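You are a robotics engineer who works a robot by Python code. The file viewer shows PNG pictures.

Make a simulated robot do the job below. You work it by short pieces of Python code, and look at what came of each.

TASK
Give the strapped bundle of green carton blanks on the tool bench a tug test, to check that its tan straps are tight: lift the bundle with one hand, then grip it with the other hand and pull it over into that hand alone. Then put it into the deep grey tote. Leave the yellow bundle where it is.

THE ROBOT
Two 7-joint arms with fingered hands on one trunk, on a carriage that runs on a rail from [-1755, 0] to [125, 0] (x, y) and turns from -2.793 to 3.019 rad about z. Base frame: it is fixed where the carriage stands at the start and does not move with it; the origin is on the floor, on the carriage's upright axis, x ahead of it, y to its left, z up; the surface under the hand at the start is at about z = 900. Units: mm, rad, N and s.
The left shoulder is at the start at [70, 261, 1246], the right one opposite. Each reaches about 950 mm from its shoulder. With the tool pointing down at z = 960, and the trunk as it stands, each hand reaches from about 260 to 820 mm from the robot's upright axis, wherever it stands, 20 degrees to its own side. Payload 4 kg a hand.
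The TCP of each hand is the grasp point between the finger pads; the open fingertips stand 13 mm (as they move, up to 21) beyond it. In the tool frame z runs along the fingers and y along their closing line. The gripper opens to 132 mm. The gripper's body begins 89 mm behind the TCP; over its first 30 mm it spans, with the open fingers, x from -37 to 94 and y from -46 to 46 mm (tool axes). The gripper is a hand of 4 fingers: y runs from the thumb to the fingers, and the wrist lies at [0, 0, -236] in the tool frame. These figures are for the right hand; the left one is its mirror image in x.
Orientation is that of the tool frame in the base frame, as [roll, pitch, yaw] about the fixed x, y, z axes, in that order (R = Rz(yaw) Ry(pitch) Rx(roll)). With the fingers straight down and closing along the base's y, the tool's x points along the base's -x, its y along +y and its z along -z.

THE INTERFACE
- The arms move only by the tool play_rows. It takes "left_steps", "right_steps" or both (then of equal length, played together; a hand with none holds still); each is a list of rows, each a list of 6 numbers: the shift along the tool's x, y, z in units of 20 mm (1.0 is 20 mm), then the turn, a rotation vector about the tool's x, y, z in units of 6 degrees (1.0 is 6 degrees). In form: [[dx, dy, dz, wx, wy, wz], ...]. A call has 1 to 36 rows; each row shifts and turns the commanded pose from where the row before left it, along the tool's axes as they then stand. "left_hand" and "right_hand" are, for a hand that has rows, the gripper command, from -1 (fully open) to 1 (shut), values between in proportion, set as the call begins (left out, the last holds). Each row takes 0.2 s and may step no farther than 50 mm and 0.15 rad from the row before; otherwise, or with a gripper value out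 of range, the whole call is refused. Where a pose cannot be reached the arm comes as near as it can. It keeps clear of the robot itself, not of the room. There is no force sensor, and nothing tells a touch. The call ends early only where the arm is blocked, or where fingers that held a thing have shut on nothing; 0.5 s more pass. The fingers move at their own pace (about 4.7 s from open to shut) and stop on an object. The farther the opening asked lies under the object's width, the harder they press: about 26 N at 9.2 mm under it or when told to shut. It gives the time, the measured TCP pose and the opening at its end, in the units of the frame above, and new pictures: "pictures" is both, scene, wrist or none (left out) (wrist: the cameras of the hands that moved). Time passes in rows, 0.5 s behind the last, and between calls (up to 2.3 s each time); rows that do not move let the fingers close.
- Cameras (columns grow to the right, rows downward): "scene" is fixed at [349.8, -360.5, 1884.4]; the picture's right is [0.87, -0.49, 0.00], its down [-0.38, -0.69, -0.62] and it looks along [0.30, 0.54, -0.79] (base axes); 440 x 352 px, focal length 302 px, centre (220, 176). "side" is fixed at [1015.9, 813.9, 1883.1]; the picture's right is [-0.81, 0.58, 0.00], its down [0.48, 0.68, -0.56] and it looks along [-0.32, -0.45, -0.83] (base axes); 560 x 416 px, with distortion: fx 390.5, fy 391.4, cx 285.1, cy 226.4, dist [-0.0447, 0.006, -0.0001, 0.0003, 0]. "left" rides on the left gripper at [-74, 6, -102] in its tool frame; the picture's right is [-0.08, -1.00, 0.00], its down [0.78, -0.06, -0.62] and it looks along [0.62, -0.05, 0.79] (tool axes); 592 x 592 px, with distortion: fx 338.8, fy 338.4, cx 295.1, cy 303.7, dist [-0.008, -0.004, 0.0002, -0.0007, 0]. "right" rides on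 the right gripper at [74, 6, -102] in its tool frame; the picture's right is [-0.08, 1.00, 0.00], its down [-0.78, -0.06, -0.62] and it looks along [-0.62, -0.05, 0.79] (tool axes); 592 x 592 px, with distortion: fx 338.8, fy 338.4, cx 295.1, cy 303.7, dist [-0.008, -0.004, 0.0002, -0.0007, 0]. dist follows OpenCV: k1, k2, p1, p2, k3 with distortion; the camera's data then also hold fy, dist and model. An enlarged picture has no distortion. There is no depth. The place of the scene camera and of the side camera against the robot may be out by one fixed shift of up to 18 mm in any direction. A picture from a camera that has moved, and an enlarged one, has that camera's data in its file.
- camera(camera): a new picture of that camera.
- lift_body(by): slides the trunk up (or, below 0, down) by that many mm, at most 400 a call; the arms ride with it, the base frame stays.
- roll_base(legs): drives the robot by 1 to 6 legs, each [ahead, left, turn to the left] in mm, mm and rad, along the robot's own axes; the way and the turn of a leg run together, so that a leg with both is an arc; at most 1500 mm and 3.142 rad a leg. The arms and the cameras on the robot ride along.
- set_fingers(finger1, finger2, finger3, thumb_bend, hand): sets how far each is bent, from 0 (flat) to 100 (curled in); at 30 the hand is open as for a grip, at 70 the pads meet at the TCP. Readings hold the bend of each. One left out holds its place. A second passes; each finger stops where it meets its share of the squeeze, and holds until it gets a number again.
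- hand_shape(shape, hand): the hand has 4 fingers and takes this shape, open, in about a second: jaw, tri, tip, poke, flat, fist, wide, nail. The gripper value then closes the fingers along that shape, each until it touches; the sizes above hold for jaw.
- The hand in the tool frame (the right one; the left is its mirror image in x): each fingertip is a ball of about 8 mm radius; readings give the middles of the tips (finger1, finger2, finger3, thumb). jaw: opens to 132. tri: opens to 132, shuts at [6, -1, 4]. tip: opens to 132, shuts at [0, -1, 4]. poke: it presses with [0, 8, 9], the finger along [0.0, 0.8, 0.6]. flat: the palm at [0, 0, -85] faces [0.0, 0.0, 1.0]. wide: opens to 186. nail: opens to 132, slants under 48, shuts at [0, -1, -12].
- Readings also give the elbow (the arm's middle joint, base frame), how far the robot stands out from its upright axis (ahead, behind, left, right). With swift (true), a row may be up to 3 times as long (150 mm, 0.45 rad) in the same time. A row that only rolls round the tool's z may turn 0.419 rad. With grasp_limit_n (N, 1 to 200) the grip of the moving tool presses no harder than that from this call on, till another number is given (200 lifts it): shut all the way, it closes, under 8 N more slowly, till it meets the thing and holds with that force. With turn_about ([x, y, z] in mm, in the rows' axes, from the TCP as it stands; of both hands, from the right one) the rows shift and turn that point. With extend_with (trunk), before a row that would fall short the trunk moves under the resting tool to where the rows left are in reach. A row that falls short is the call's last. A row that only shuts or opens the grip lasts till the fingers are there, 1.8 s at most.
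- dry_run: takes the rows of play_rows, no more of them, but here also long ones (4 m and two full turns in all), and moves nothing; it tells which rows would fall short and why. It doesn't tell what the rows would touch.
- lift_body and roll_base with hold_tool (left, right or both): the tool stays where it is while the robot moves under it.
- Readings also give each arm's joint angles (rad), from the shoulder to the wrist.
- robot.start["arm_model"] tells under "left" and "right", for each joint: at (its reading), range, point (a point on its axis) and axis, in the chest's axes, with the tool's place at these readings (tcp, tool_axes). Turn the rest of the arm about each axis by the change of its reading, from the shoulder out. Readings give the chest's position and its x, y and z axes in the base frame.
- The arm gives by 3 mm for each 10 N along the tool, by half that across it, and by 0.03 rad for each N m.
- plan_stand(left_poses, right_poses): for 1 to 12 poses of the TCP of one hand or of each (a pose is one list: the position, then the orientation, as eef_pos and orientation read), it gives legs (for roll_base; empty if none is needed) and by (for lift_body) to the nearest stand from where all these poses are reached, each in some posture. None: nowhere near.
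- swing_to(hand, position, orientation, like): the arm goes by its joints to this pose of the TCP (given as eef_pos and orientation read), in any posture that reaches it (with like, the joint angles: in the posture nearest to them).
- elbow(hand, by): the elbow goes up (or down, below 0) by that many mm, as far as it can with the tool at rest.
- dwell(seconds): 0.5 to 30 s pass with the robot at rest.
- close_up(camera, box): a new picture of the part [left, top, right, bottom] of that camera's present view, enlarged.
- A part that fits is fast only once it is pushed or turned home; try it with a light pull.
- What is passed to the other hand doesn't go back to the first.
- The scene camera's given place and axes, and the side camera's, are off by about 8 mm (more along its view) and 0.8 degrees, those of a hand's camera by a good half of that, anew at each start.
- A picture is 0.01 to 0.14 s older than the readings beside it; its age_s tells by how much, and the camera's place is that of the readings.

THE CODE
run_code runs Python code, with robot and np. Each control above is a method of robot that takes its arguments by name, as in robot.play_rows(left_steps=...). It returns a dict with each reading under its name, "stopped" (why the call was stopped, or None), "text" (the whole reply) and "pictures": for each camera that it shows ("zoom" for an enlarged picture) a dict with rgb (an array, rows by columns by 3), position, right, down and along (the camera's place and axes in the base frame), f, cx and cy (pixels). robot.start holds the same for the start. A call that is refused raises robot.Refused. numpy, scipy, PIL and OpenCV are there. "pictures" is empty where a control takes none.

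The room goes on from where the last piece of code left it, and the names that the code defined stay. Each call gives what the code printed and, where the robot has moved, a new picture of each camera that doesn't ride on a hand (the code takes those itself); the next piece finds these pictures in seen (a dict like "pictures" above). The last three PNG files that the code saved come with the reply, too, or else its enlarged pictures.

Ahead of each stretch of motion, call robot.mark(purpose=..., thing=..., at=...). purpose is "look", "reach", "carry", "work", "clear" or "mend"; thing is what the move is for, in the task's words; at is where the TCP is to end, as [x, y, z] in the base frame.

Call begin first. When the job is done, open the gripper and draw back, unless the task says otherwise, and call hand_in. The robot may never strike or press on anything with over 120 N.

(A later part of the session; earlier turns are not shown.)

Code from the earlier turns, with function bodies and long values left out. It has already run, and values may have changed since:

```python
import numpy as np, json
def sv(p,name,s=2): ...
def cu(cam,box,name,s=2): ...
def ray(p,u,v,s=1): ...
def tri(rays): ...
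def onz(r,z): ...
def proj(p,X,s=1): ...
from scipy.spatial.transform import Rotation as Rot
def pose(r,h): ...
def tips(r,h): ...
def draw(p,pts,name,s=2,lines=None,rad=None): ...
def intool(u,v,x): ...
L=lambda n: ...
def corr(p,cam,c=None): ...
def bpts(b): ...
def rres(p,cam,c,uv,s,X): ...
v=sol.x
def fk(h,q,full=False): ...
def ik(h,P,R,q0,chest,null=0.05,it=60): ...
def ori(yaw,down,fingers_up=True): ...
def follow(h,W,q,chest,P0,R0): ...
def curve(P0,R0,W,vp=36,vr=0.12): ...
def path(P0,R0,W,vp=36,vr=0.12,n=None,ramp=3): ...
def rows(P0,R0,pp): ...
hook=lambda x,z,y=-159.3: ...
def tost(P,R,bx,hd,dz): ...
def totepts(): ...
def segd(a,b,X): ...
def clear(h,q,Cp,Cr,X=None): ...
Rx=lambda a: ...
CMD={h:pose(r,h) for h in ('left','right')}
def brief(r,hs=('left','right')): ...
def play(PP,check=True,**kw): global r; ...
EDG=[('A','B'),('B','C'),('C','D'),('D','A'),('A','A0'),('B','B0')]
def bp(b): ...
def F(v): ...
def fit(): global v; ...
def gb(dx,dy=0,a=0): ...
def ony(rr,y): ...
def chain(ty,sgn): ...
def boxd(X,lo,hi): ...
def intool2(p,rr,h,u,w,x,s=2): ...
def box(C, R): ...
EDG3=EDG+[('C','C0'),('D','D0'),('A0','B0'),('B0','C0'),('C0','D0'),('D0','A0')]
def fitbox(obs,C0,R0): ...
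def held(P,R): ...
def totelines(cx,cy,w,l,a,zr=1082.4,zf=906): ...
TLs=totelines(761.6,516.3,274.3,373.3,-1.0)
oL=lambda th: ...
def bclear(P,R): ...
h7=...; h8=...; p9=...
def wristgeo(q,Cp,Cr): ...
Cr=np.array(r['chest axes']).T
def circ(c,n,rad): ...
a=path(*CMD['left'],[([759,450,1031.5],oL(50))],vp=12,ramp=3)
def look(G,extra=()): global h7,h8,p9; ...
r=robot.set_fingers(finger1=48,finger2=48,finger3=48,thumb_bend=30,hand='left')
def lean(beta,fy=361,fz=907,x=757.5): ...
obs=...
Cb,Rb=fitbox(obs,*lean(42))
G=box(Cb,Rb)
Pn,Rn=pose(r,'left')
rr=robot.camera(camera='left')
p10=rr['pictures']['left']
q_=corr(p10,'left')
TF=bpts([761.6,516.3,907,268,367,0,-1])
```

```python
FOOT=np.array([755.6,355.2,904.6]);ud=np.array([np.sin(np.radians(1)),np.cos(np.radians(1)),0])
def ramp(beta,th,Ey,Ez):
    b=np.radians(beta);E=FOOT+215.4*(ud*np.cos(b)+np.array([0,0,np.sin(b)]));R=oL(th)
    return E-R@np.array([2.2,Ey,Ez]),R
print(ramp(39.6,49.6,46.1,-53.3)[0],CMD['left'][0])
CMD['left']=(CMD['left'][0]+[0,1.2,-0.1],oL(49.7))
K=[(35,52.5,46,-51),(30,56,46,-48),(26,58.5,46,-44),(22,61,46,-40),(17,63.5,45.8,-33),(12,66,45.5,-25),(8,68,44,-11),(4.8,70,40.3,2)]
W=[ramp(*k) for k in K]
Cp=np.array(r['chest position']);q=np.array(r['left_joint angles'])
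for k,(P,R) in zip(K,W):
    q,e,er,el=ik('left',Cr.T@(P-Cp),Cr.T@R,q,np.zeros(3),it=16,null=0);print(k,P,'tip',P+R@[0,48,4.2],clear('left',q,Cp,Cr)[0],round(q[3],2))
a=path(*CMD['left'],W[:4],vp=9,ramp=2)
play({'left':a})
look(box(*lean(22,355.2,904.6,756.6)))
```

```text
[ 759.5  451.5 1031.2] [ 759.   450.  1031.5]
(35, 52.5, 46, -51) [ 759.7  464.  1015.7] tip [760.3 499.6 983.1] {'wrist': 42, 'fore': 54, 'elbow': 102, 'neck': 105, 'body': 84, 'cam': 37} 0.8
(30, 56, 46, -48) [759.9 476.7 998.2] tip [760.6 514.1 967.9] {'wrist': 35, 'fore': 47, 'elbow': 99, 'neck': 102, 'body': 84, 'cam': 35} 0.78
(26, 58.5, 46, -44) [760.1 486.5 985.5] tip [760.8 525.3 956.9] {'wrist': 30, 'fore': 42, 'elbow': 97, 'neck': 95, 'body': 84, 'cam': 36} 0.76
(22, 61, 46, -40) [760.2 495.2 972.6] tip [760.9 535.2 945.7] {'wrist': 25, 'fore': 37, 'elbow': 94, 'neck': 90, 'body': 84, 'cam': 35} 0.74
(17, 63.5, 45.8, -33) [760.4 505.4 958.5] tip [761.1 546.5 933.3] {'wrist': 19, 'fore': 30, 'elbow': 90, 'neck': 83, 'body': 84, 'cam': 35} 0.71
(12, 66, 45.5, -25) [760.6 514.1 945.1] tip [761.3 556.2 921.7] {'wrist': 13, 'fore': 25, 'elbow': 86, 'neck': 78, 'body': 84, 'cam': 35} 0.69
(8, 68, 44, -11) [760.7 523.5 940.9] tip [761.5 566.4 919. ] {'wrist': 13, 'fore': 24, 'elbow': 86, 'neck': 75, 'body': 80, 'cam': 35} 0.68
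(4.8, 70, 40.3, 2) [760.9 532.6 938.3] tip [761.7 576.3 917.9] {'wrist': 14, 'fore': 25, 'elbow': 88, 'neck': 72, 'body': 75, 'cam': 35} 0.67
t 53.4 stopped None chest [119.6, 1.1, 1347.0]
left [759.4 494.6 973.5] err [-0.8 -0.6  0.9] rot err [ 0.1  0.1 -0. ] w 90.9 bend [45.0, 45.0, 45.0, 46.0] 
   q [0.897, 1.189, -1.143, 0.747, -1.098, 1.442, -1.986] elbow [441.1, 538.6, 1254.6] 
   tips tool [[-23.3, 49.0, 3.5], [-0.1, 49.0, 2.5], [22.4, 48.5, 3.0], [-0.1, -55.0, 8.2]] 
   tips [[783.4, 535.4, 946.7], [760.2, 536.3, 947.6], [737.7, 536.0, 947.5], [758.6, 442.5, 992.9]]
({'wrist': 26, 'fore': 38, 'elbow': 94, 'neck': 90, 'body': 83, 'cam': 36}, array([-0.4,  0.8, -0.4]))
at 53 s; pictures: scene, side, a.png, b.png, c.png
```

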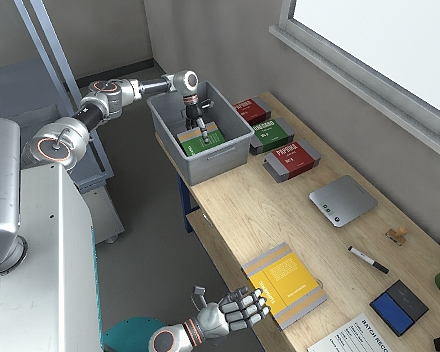

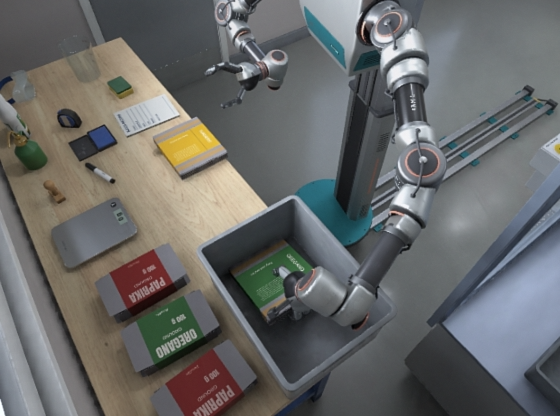

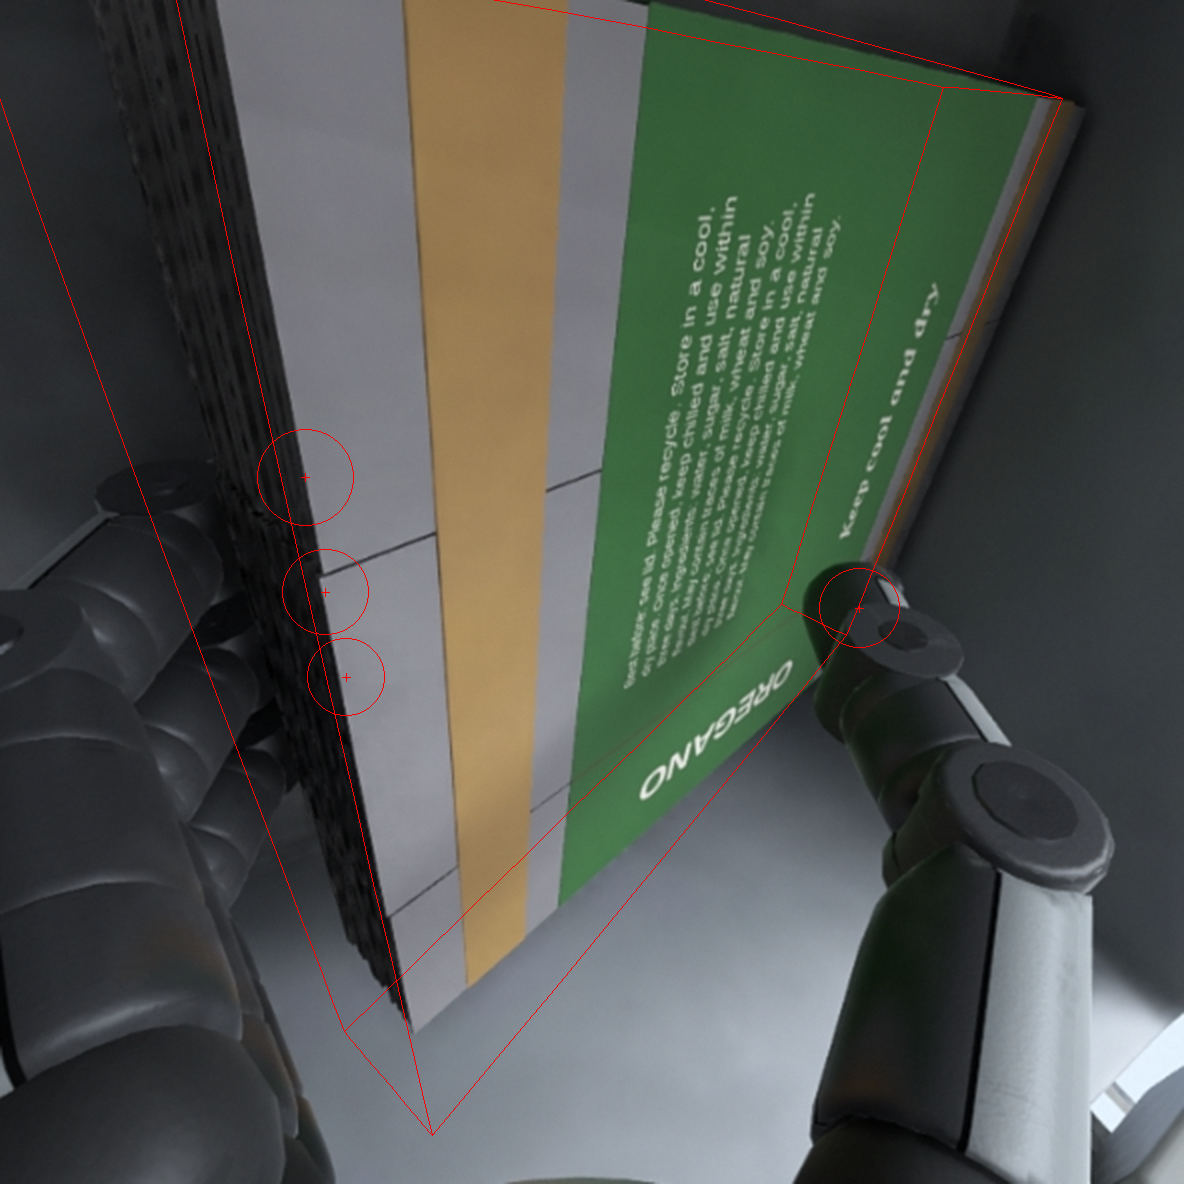

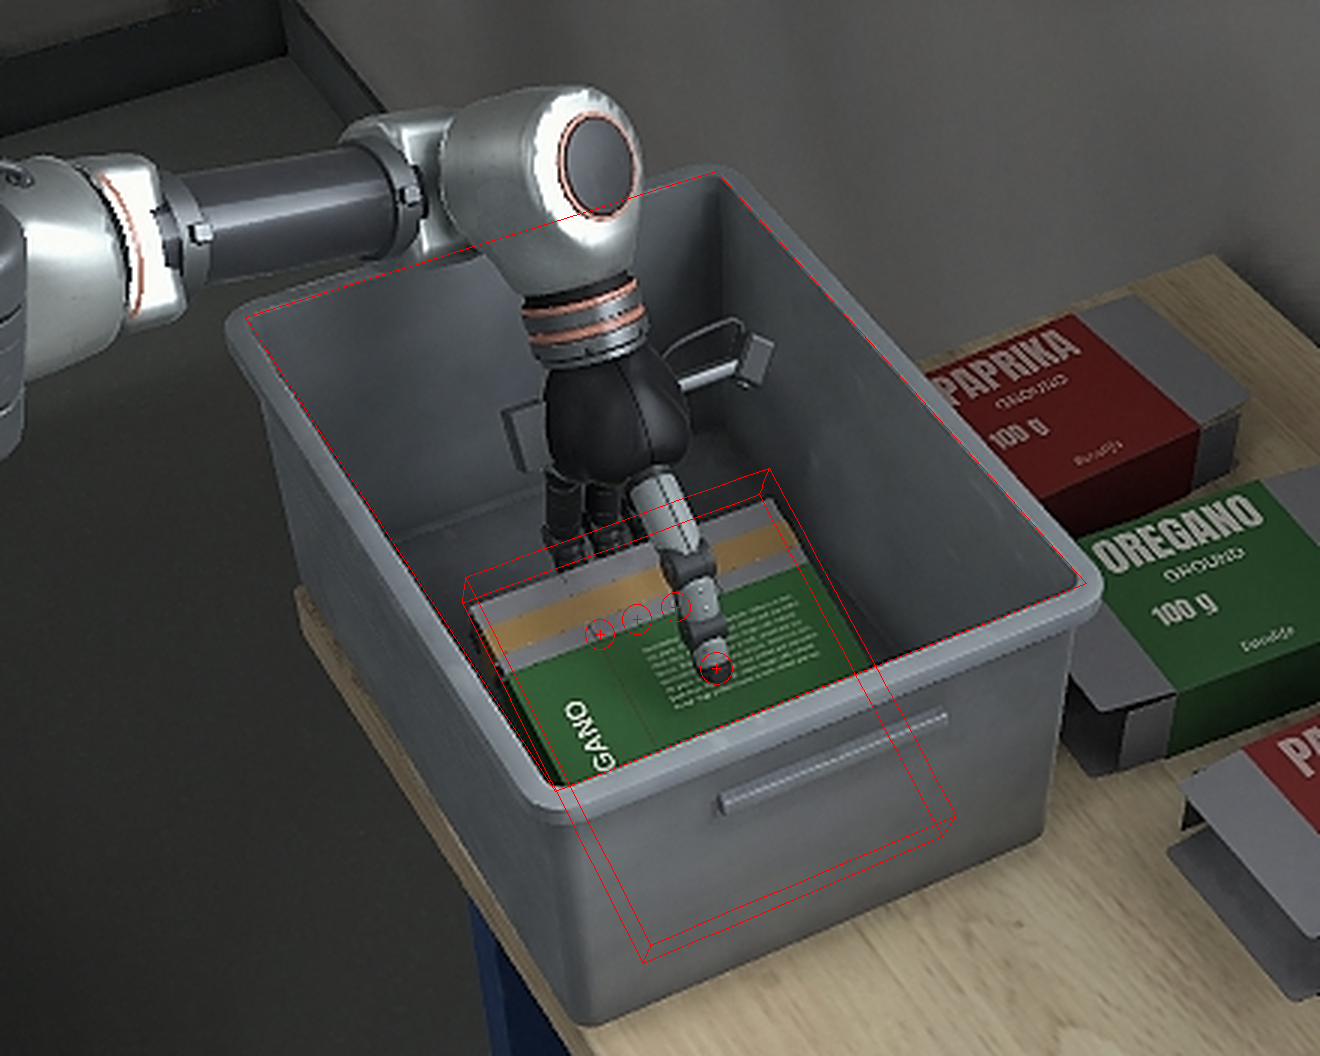

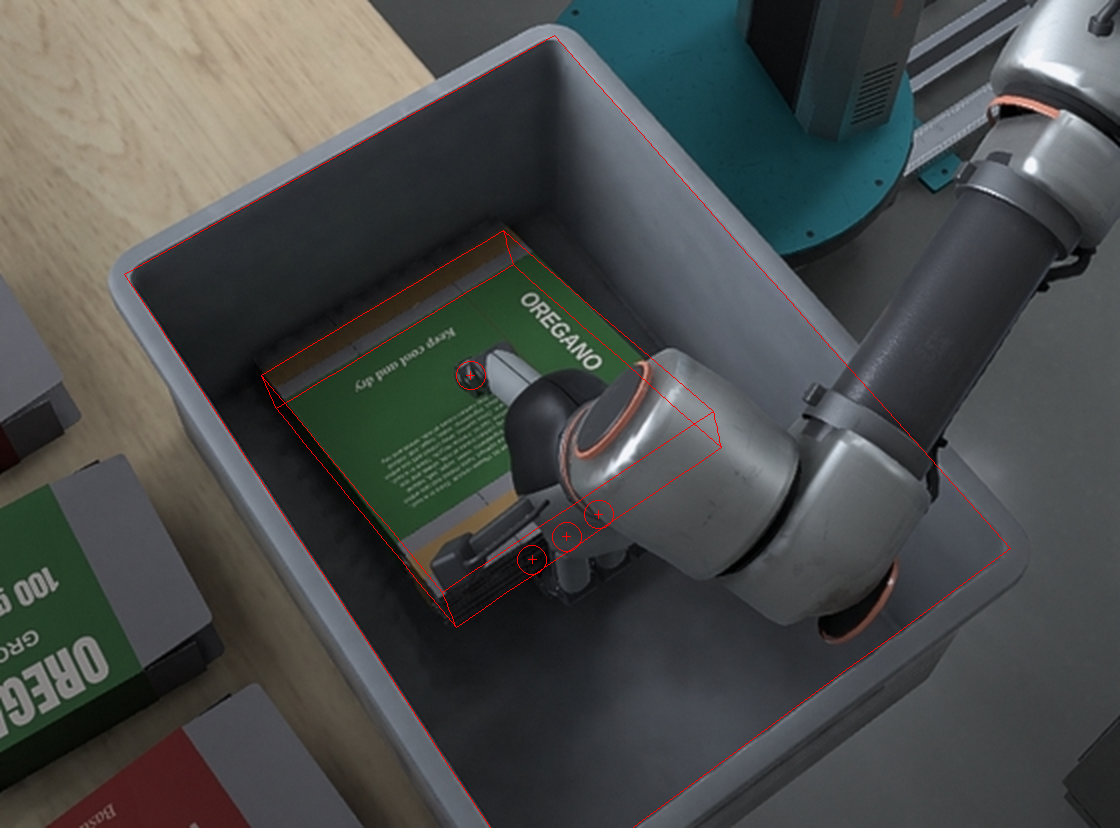

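```python
obs=[('left',p9,2,dict(A=(413,1035),Ag=(558,908),Bg=(649,4),Cg=(1037,97),C=(1086,109))),('scene',h7,3,dict(A=(470,607),B=(768,497),Ag=(508,678),Bg=(809,562)))]
Cb,Rb=fitbox(obs,*lean(20));G=box(Cb,Rb);print(G['C0'],G['D0'],G['C'],G['D'])
Pn,Rn=pose(r,'left');En=(G['A0']+G['B0'])/2;print('edge',En,'in tool',Rn.T@(En-Pn))
print('thumb in bundle',Rb.T@(tips(r,'left')[3]-Cb))
print('DIP',intool2(corr(p9,'left'),r,'left',158,485,-34))
```

```text
box [756.  442.  948.9] [16.6 -0.5 -0.9] rms 0.8952192639121248
[842.7 341.5 905. ] [666.9 344.4 903.5] [842.3 333.2 933. ] [666.5 336.1 931.4]
edge [757.6 549.4 965.7] in tool [  2.7  51.7 -19.6]
thumb in bundle [ 3. 13. 42.]
DIP [-34.   57.9 -20.9]
at 53 s; pictures: none, as the robot has not moved
```

```python
W=[(np.array([760.4,499,958.]),oL(63)),(np.array([760.5,509.5,950.2]),oL(64.5))]
a=path(*CMD['left'],W,vp=7,ramp=2)
Cp=np.array(r['chest position']);q=np.array(r['left_joint angles']);cl=[]
for P,R in a:
    q,e,er,el=ik('left',Cr.T@(P-Cp),Cr.T@R,q,np.zeros(3),it=16,null=0);cl.append(clear('left',q,Cp,Cr)[0]['wrist'])
print(cl)
if min(cl)>=10:
    play({'left':a})
    robot.mark(purpose='clear',thing='strapped bundle of green carton blanks',at=[715,470,1200])
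    r=robot.set_fingers(finger1=34,finger2=34,finger3=34,thumb_bend=30,hand='left');brief(r,['left'])
    look(box(*lean(0,337,904.6,755.6)))
```

```text
[25, 23, 21, 18, 16, 14, 14]
t 55.1 stopped None chest [119.6, 0.9, 1347.0]
left [760.4 509.4 950.3] err [-0.1 -0.1  0.1] rot err [0.1 0.2 0. ] w 90.9 bend [45.0, 45.0, 45.0, 46.0] 
   q [0.894, 1.164, -1.159, 0.695, -1.138, 1.408, -2.014] elbow [447.6, 536.6, 1246.9] 
   tips tool [[-23.3, 49.0, 3.5], [-0.1, 49.0, 2.5], [22.4, 48.5, 3.0], [-0.1, -55.0, 8.2]] 
   tips [[784.3, 551.8, 926.0], [761.1, 552.6, 927.0], [738.6, 552.3, 926.8], [759.7, 456.2, 966.5]]
t 57.1 stopped None chest [119.2, 0.6, 1347.0]
left [759.7 510.5 952.1] err [-0.8  1.   1.9] rot err [ 0.2 -0.   0. ] w 130.0 bend [34.0, 34.0, 34.0, 31.0] 
   q [0.895, 1.162, -1.161, 0.693, -1.143, 1.408, -2.014] elbow [447.6, 536.6, 1246.9] 
   tips tool [[-22.8, 68.0, 5.7], [0.3, 67.2, 5.2], [23.0, 67.1, 5.1], [0.4, -75.2, 4.1]] 
   tips [[783.5, 569.2, 917.9], [760.4, 569.0, 918.7], [737.7, 569.4, 918.8], [758.1, 440.8, 980.5]]
({'wrist': 14, 'fore': 26, 'elbow': 86, 'neck': 79, 'body': 84, 'cam': 35}, array([-0.4,  0.8, -0.4]))
at 57 s; pictures: scene, side, a.png, b.png, c.png
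```

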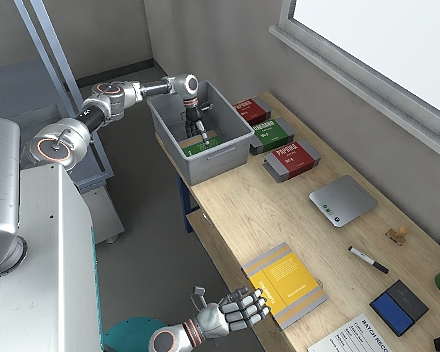

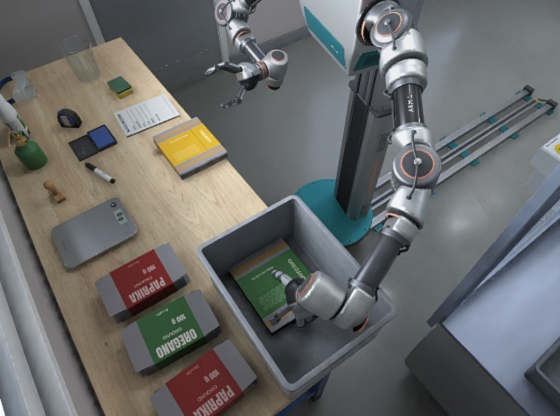

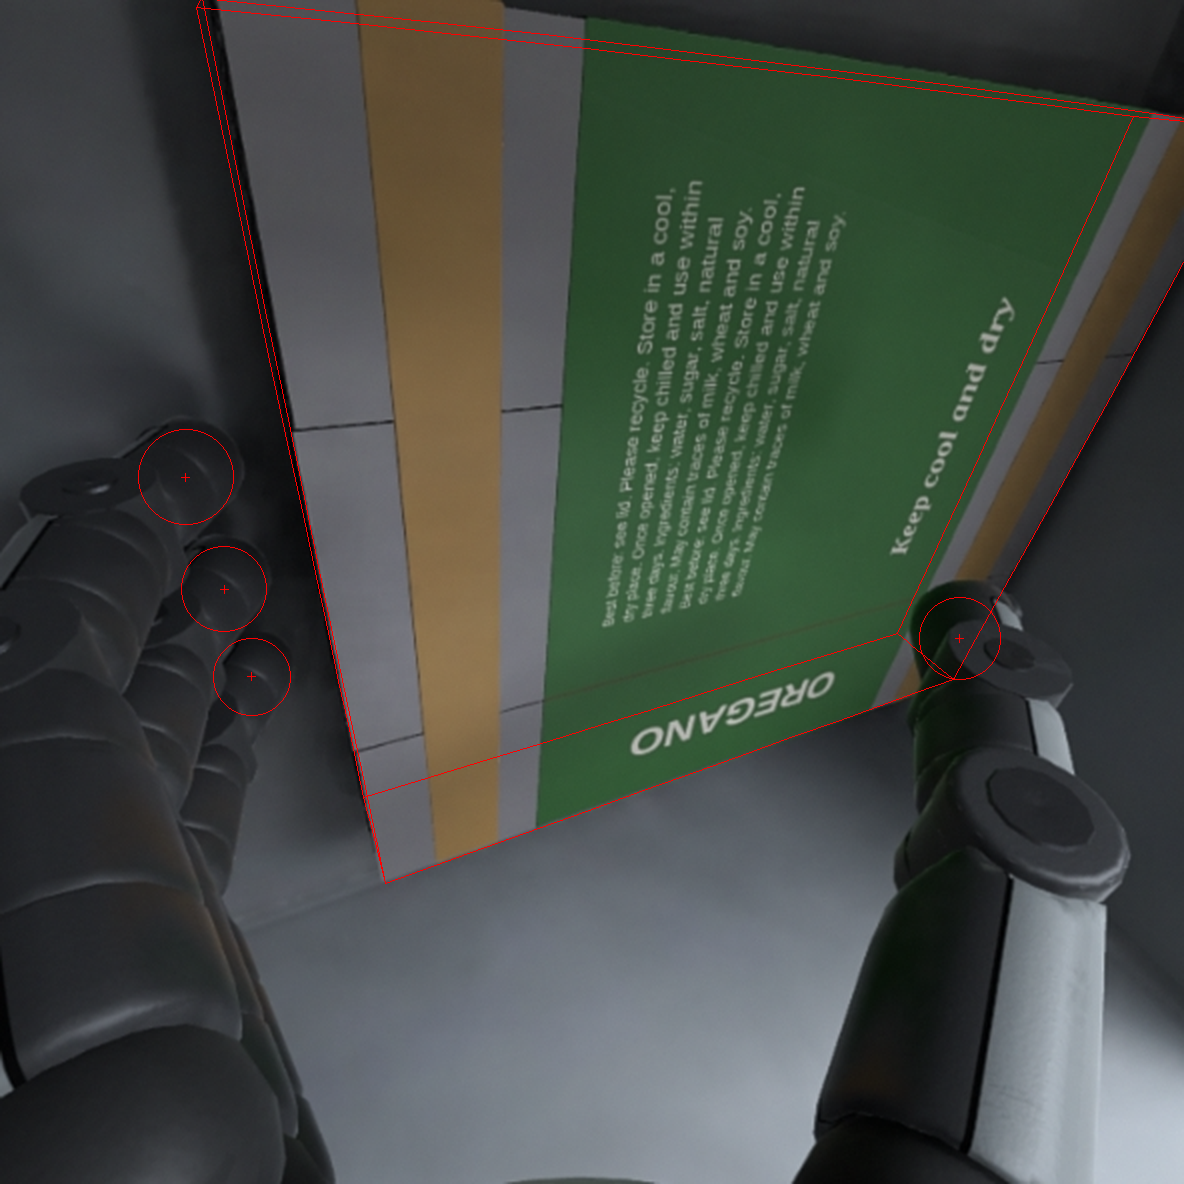

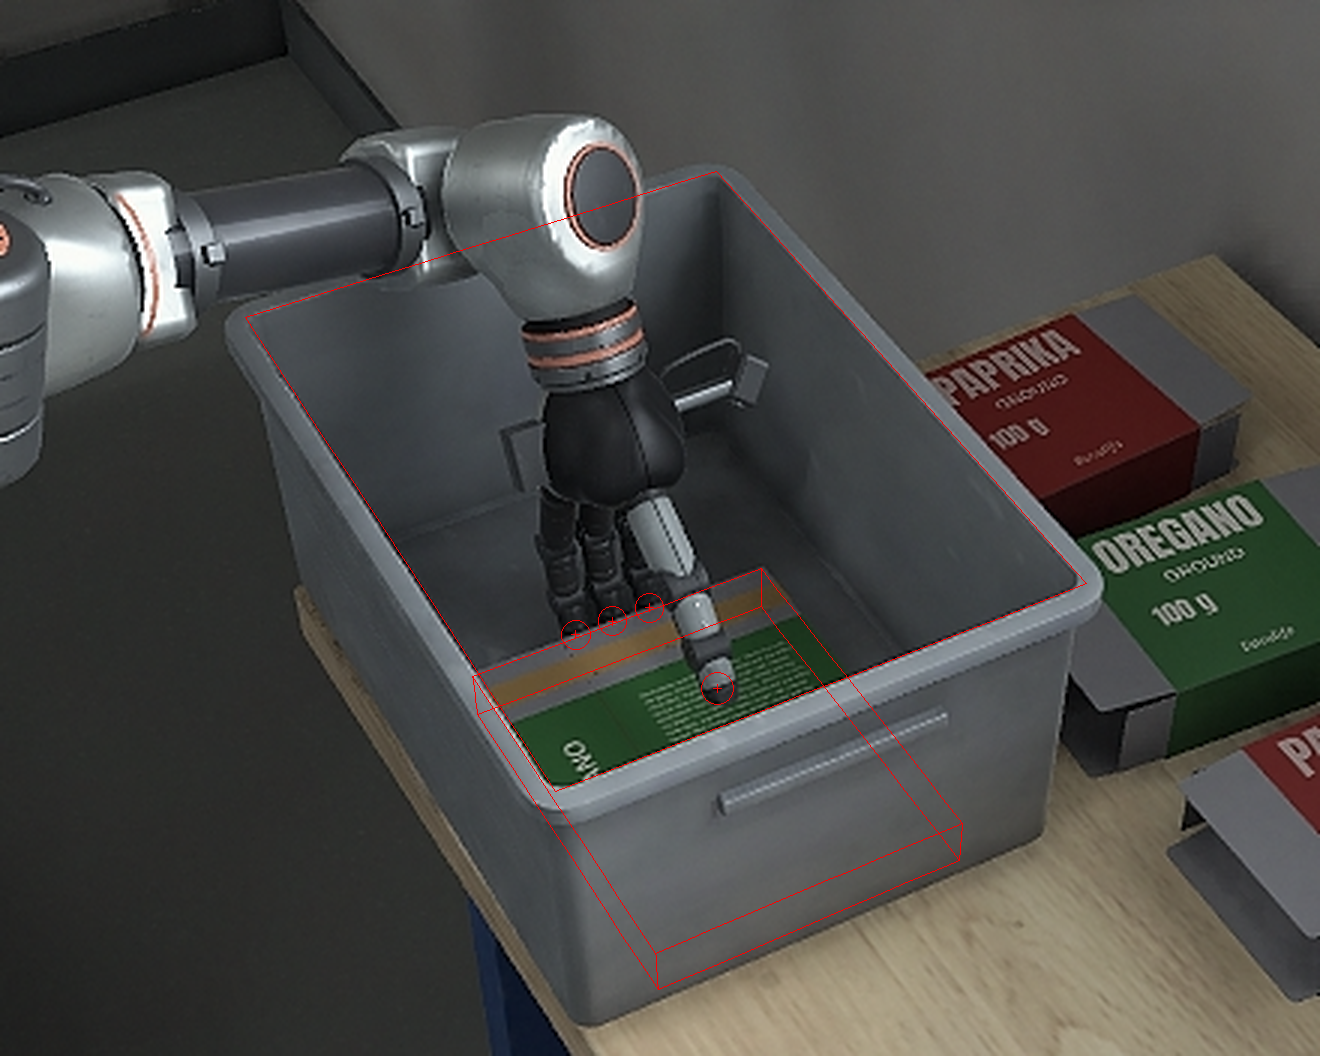

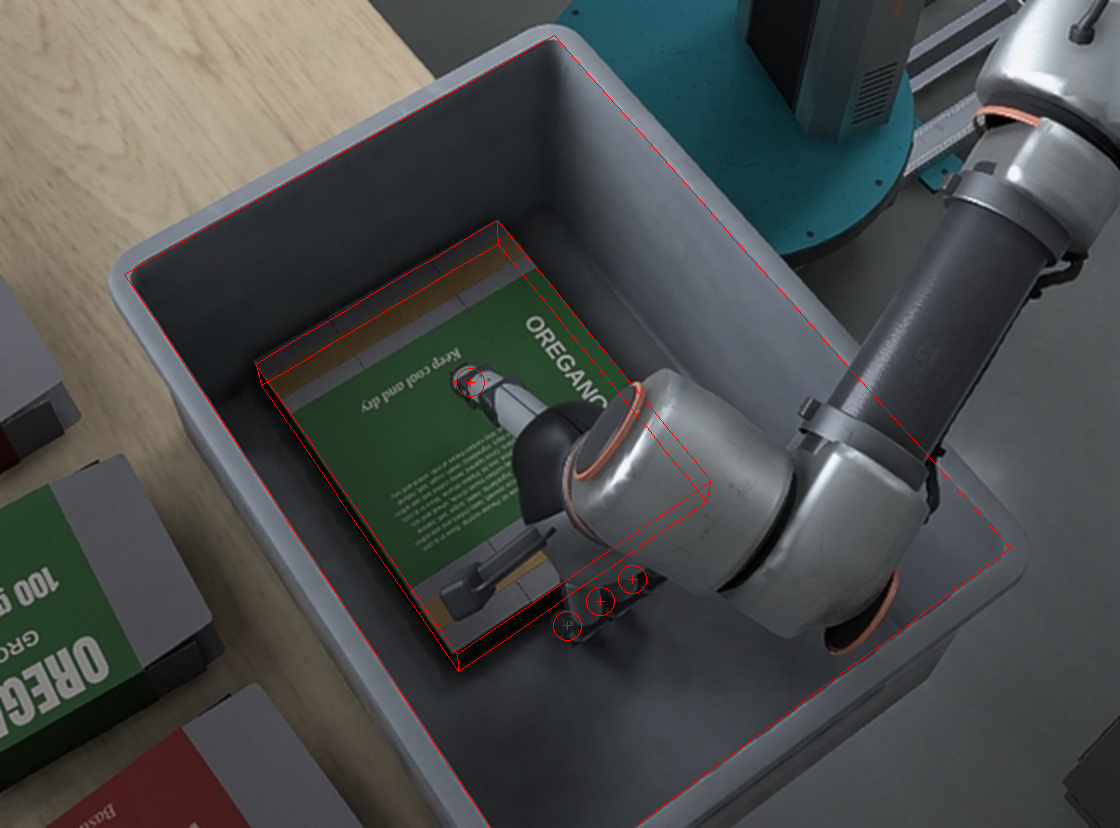

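```python
a=path(*CMD['left'],[([760,509.5,1030],oL(64.5)),([750,500,1140],oL(64.5)),([715,470,1200],oL(64.5))],vp=30,ramp=3)
play({'left':a})
h8=robot.close_up(camera='side',box=[185,185,410,405])['pictures']['zoom']
draw(corr(h8,'side'),[],'a.png',2,lines=TLs[:4])
h5=robot.close_up(camera='side',box=[140,95,250,190])['pictures']['zoom']
Y=bp([v[24],v[25],v[26]-29.2,v[27],v[28],29.2,0])
draw(corr(h5,'side'),[],'b.png',2,lines=[(Y[a],Y[b]) for a,b in EDG])
```

```text
t 59.9 stopped None chest [119.0, 0.7, 1347.0]
left [ 713.1  467.3 1200.7] err [-1.9 -2.7  0.7] rot err [0.3 0.1 0.1] w 130.0 bend [34.0, 34.0, 34.0, 31.0] 
   q [1.222, 1.428, -1.025, 1.208, -1.241, 1.749, -1.548] elbow [392.8, 582.7, 1336.2] 
   tips tool [[-22.8, 68.0, 5.7], [0.3, 67.2, 5.2], [23.0, 67.1, 5.1], [0.4, -75.2, 4.1]] 
   tips [[736.8, 526.0, 1166.6], [713.7, 525.9, 1167.4], [691.0, 526.2, 1167.6], [711.6, 397.5, 1229.0]]
at 60 s; pictures: scene, side, a.png, b.png
```

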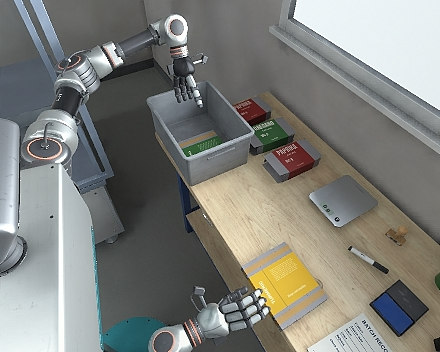

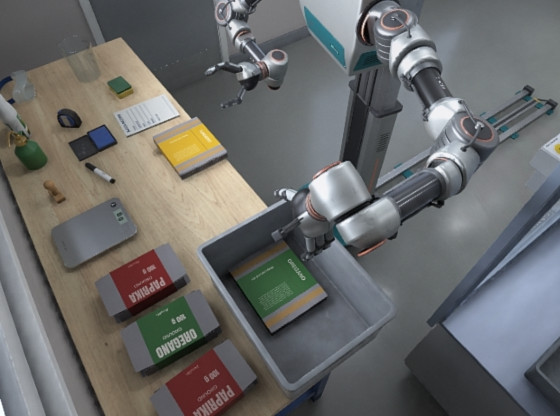

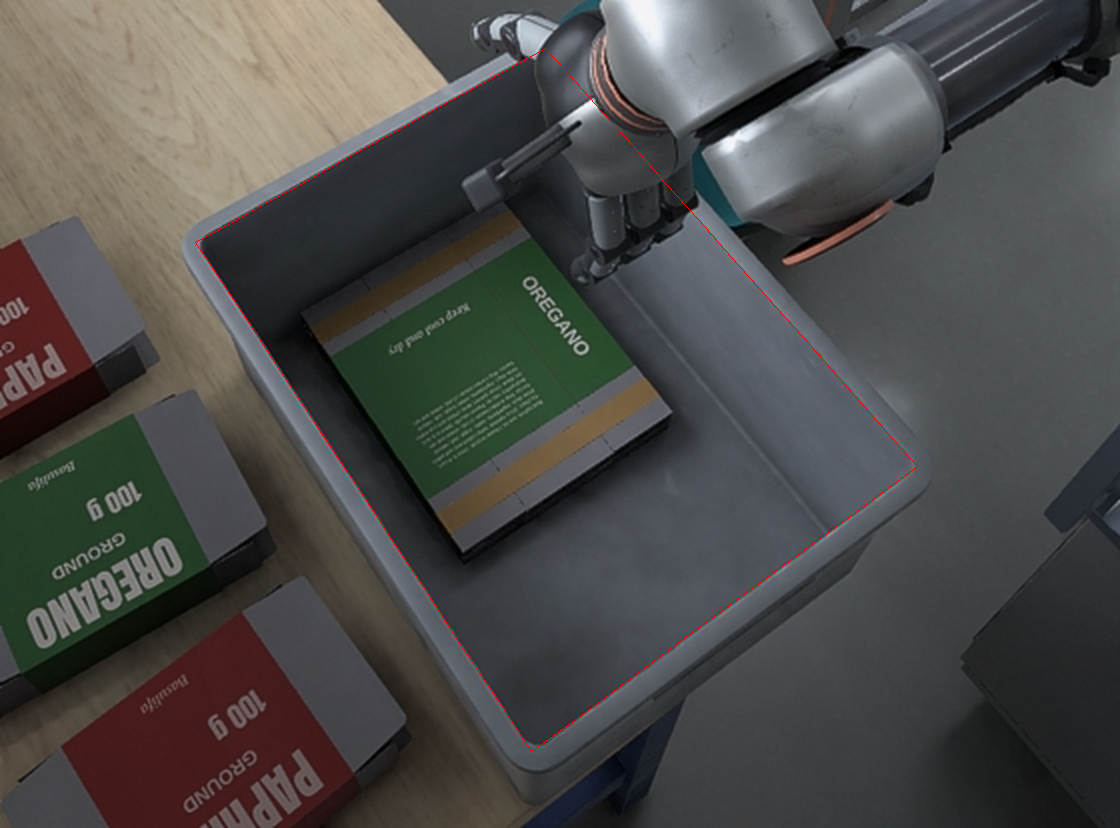

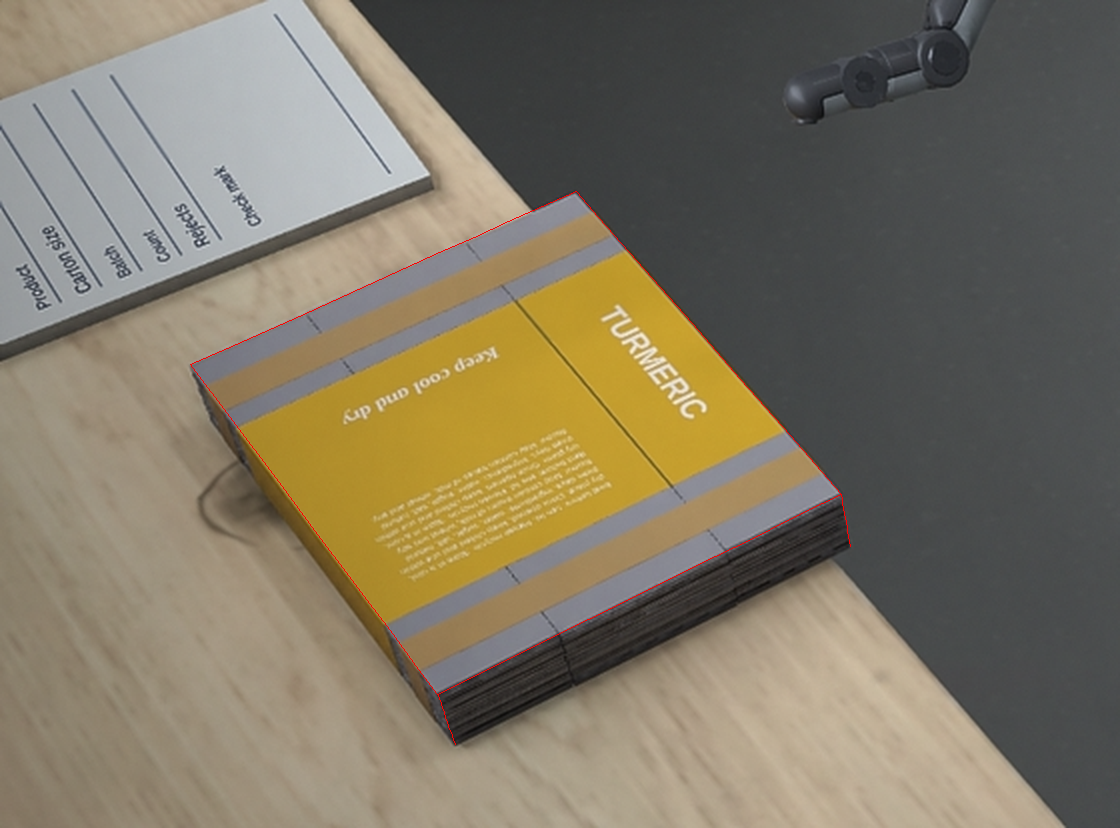

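Request:
hand_in()

```text
Handed in.
```

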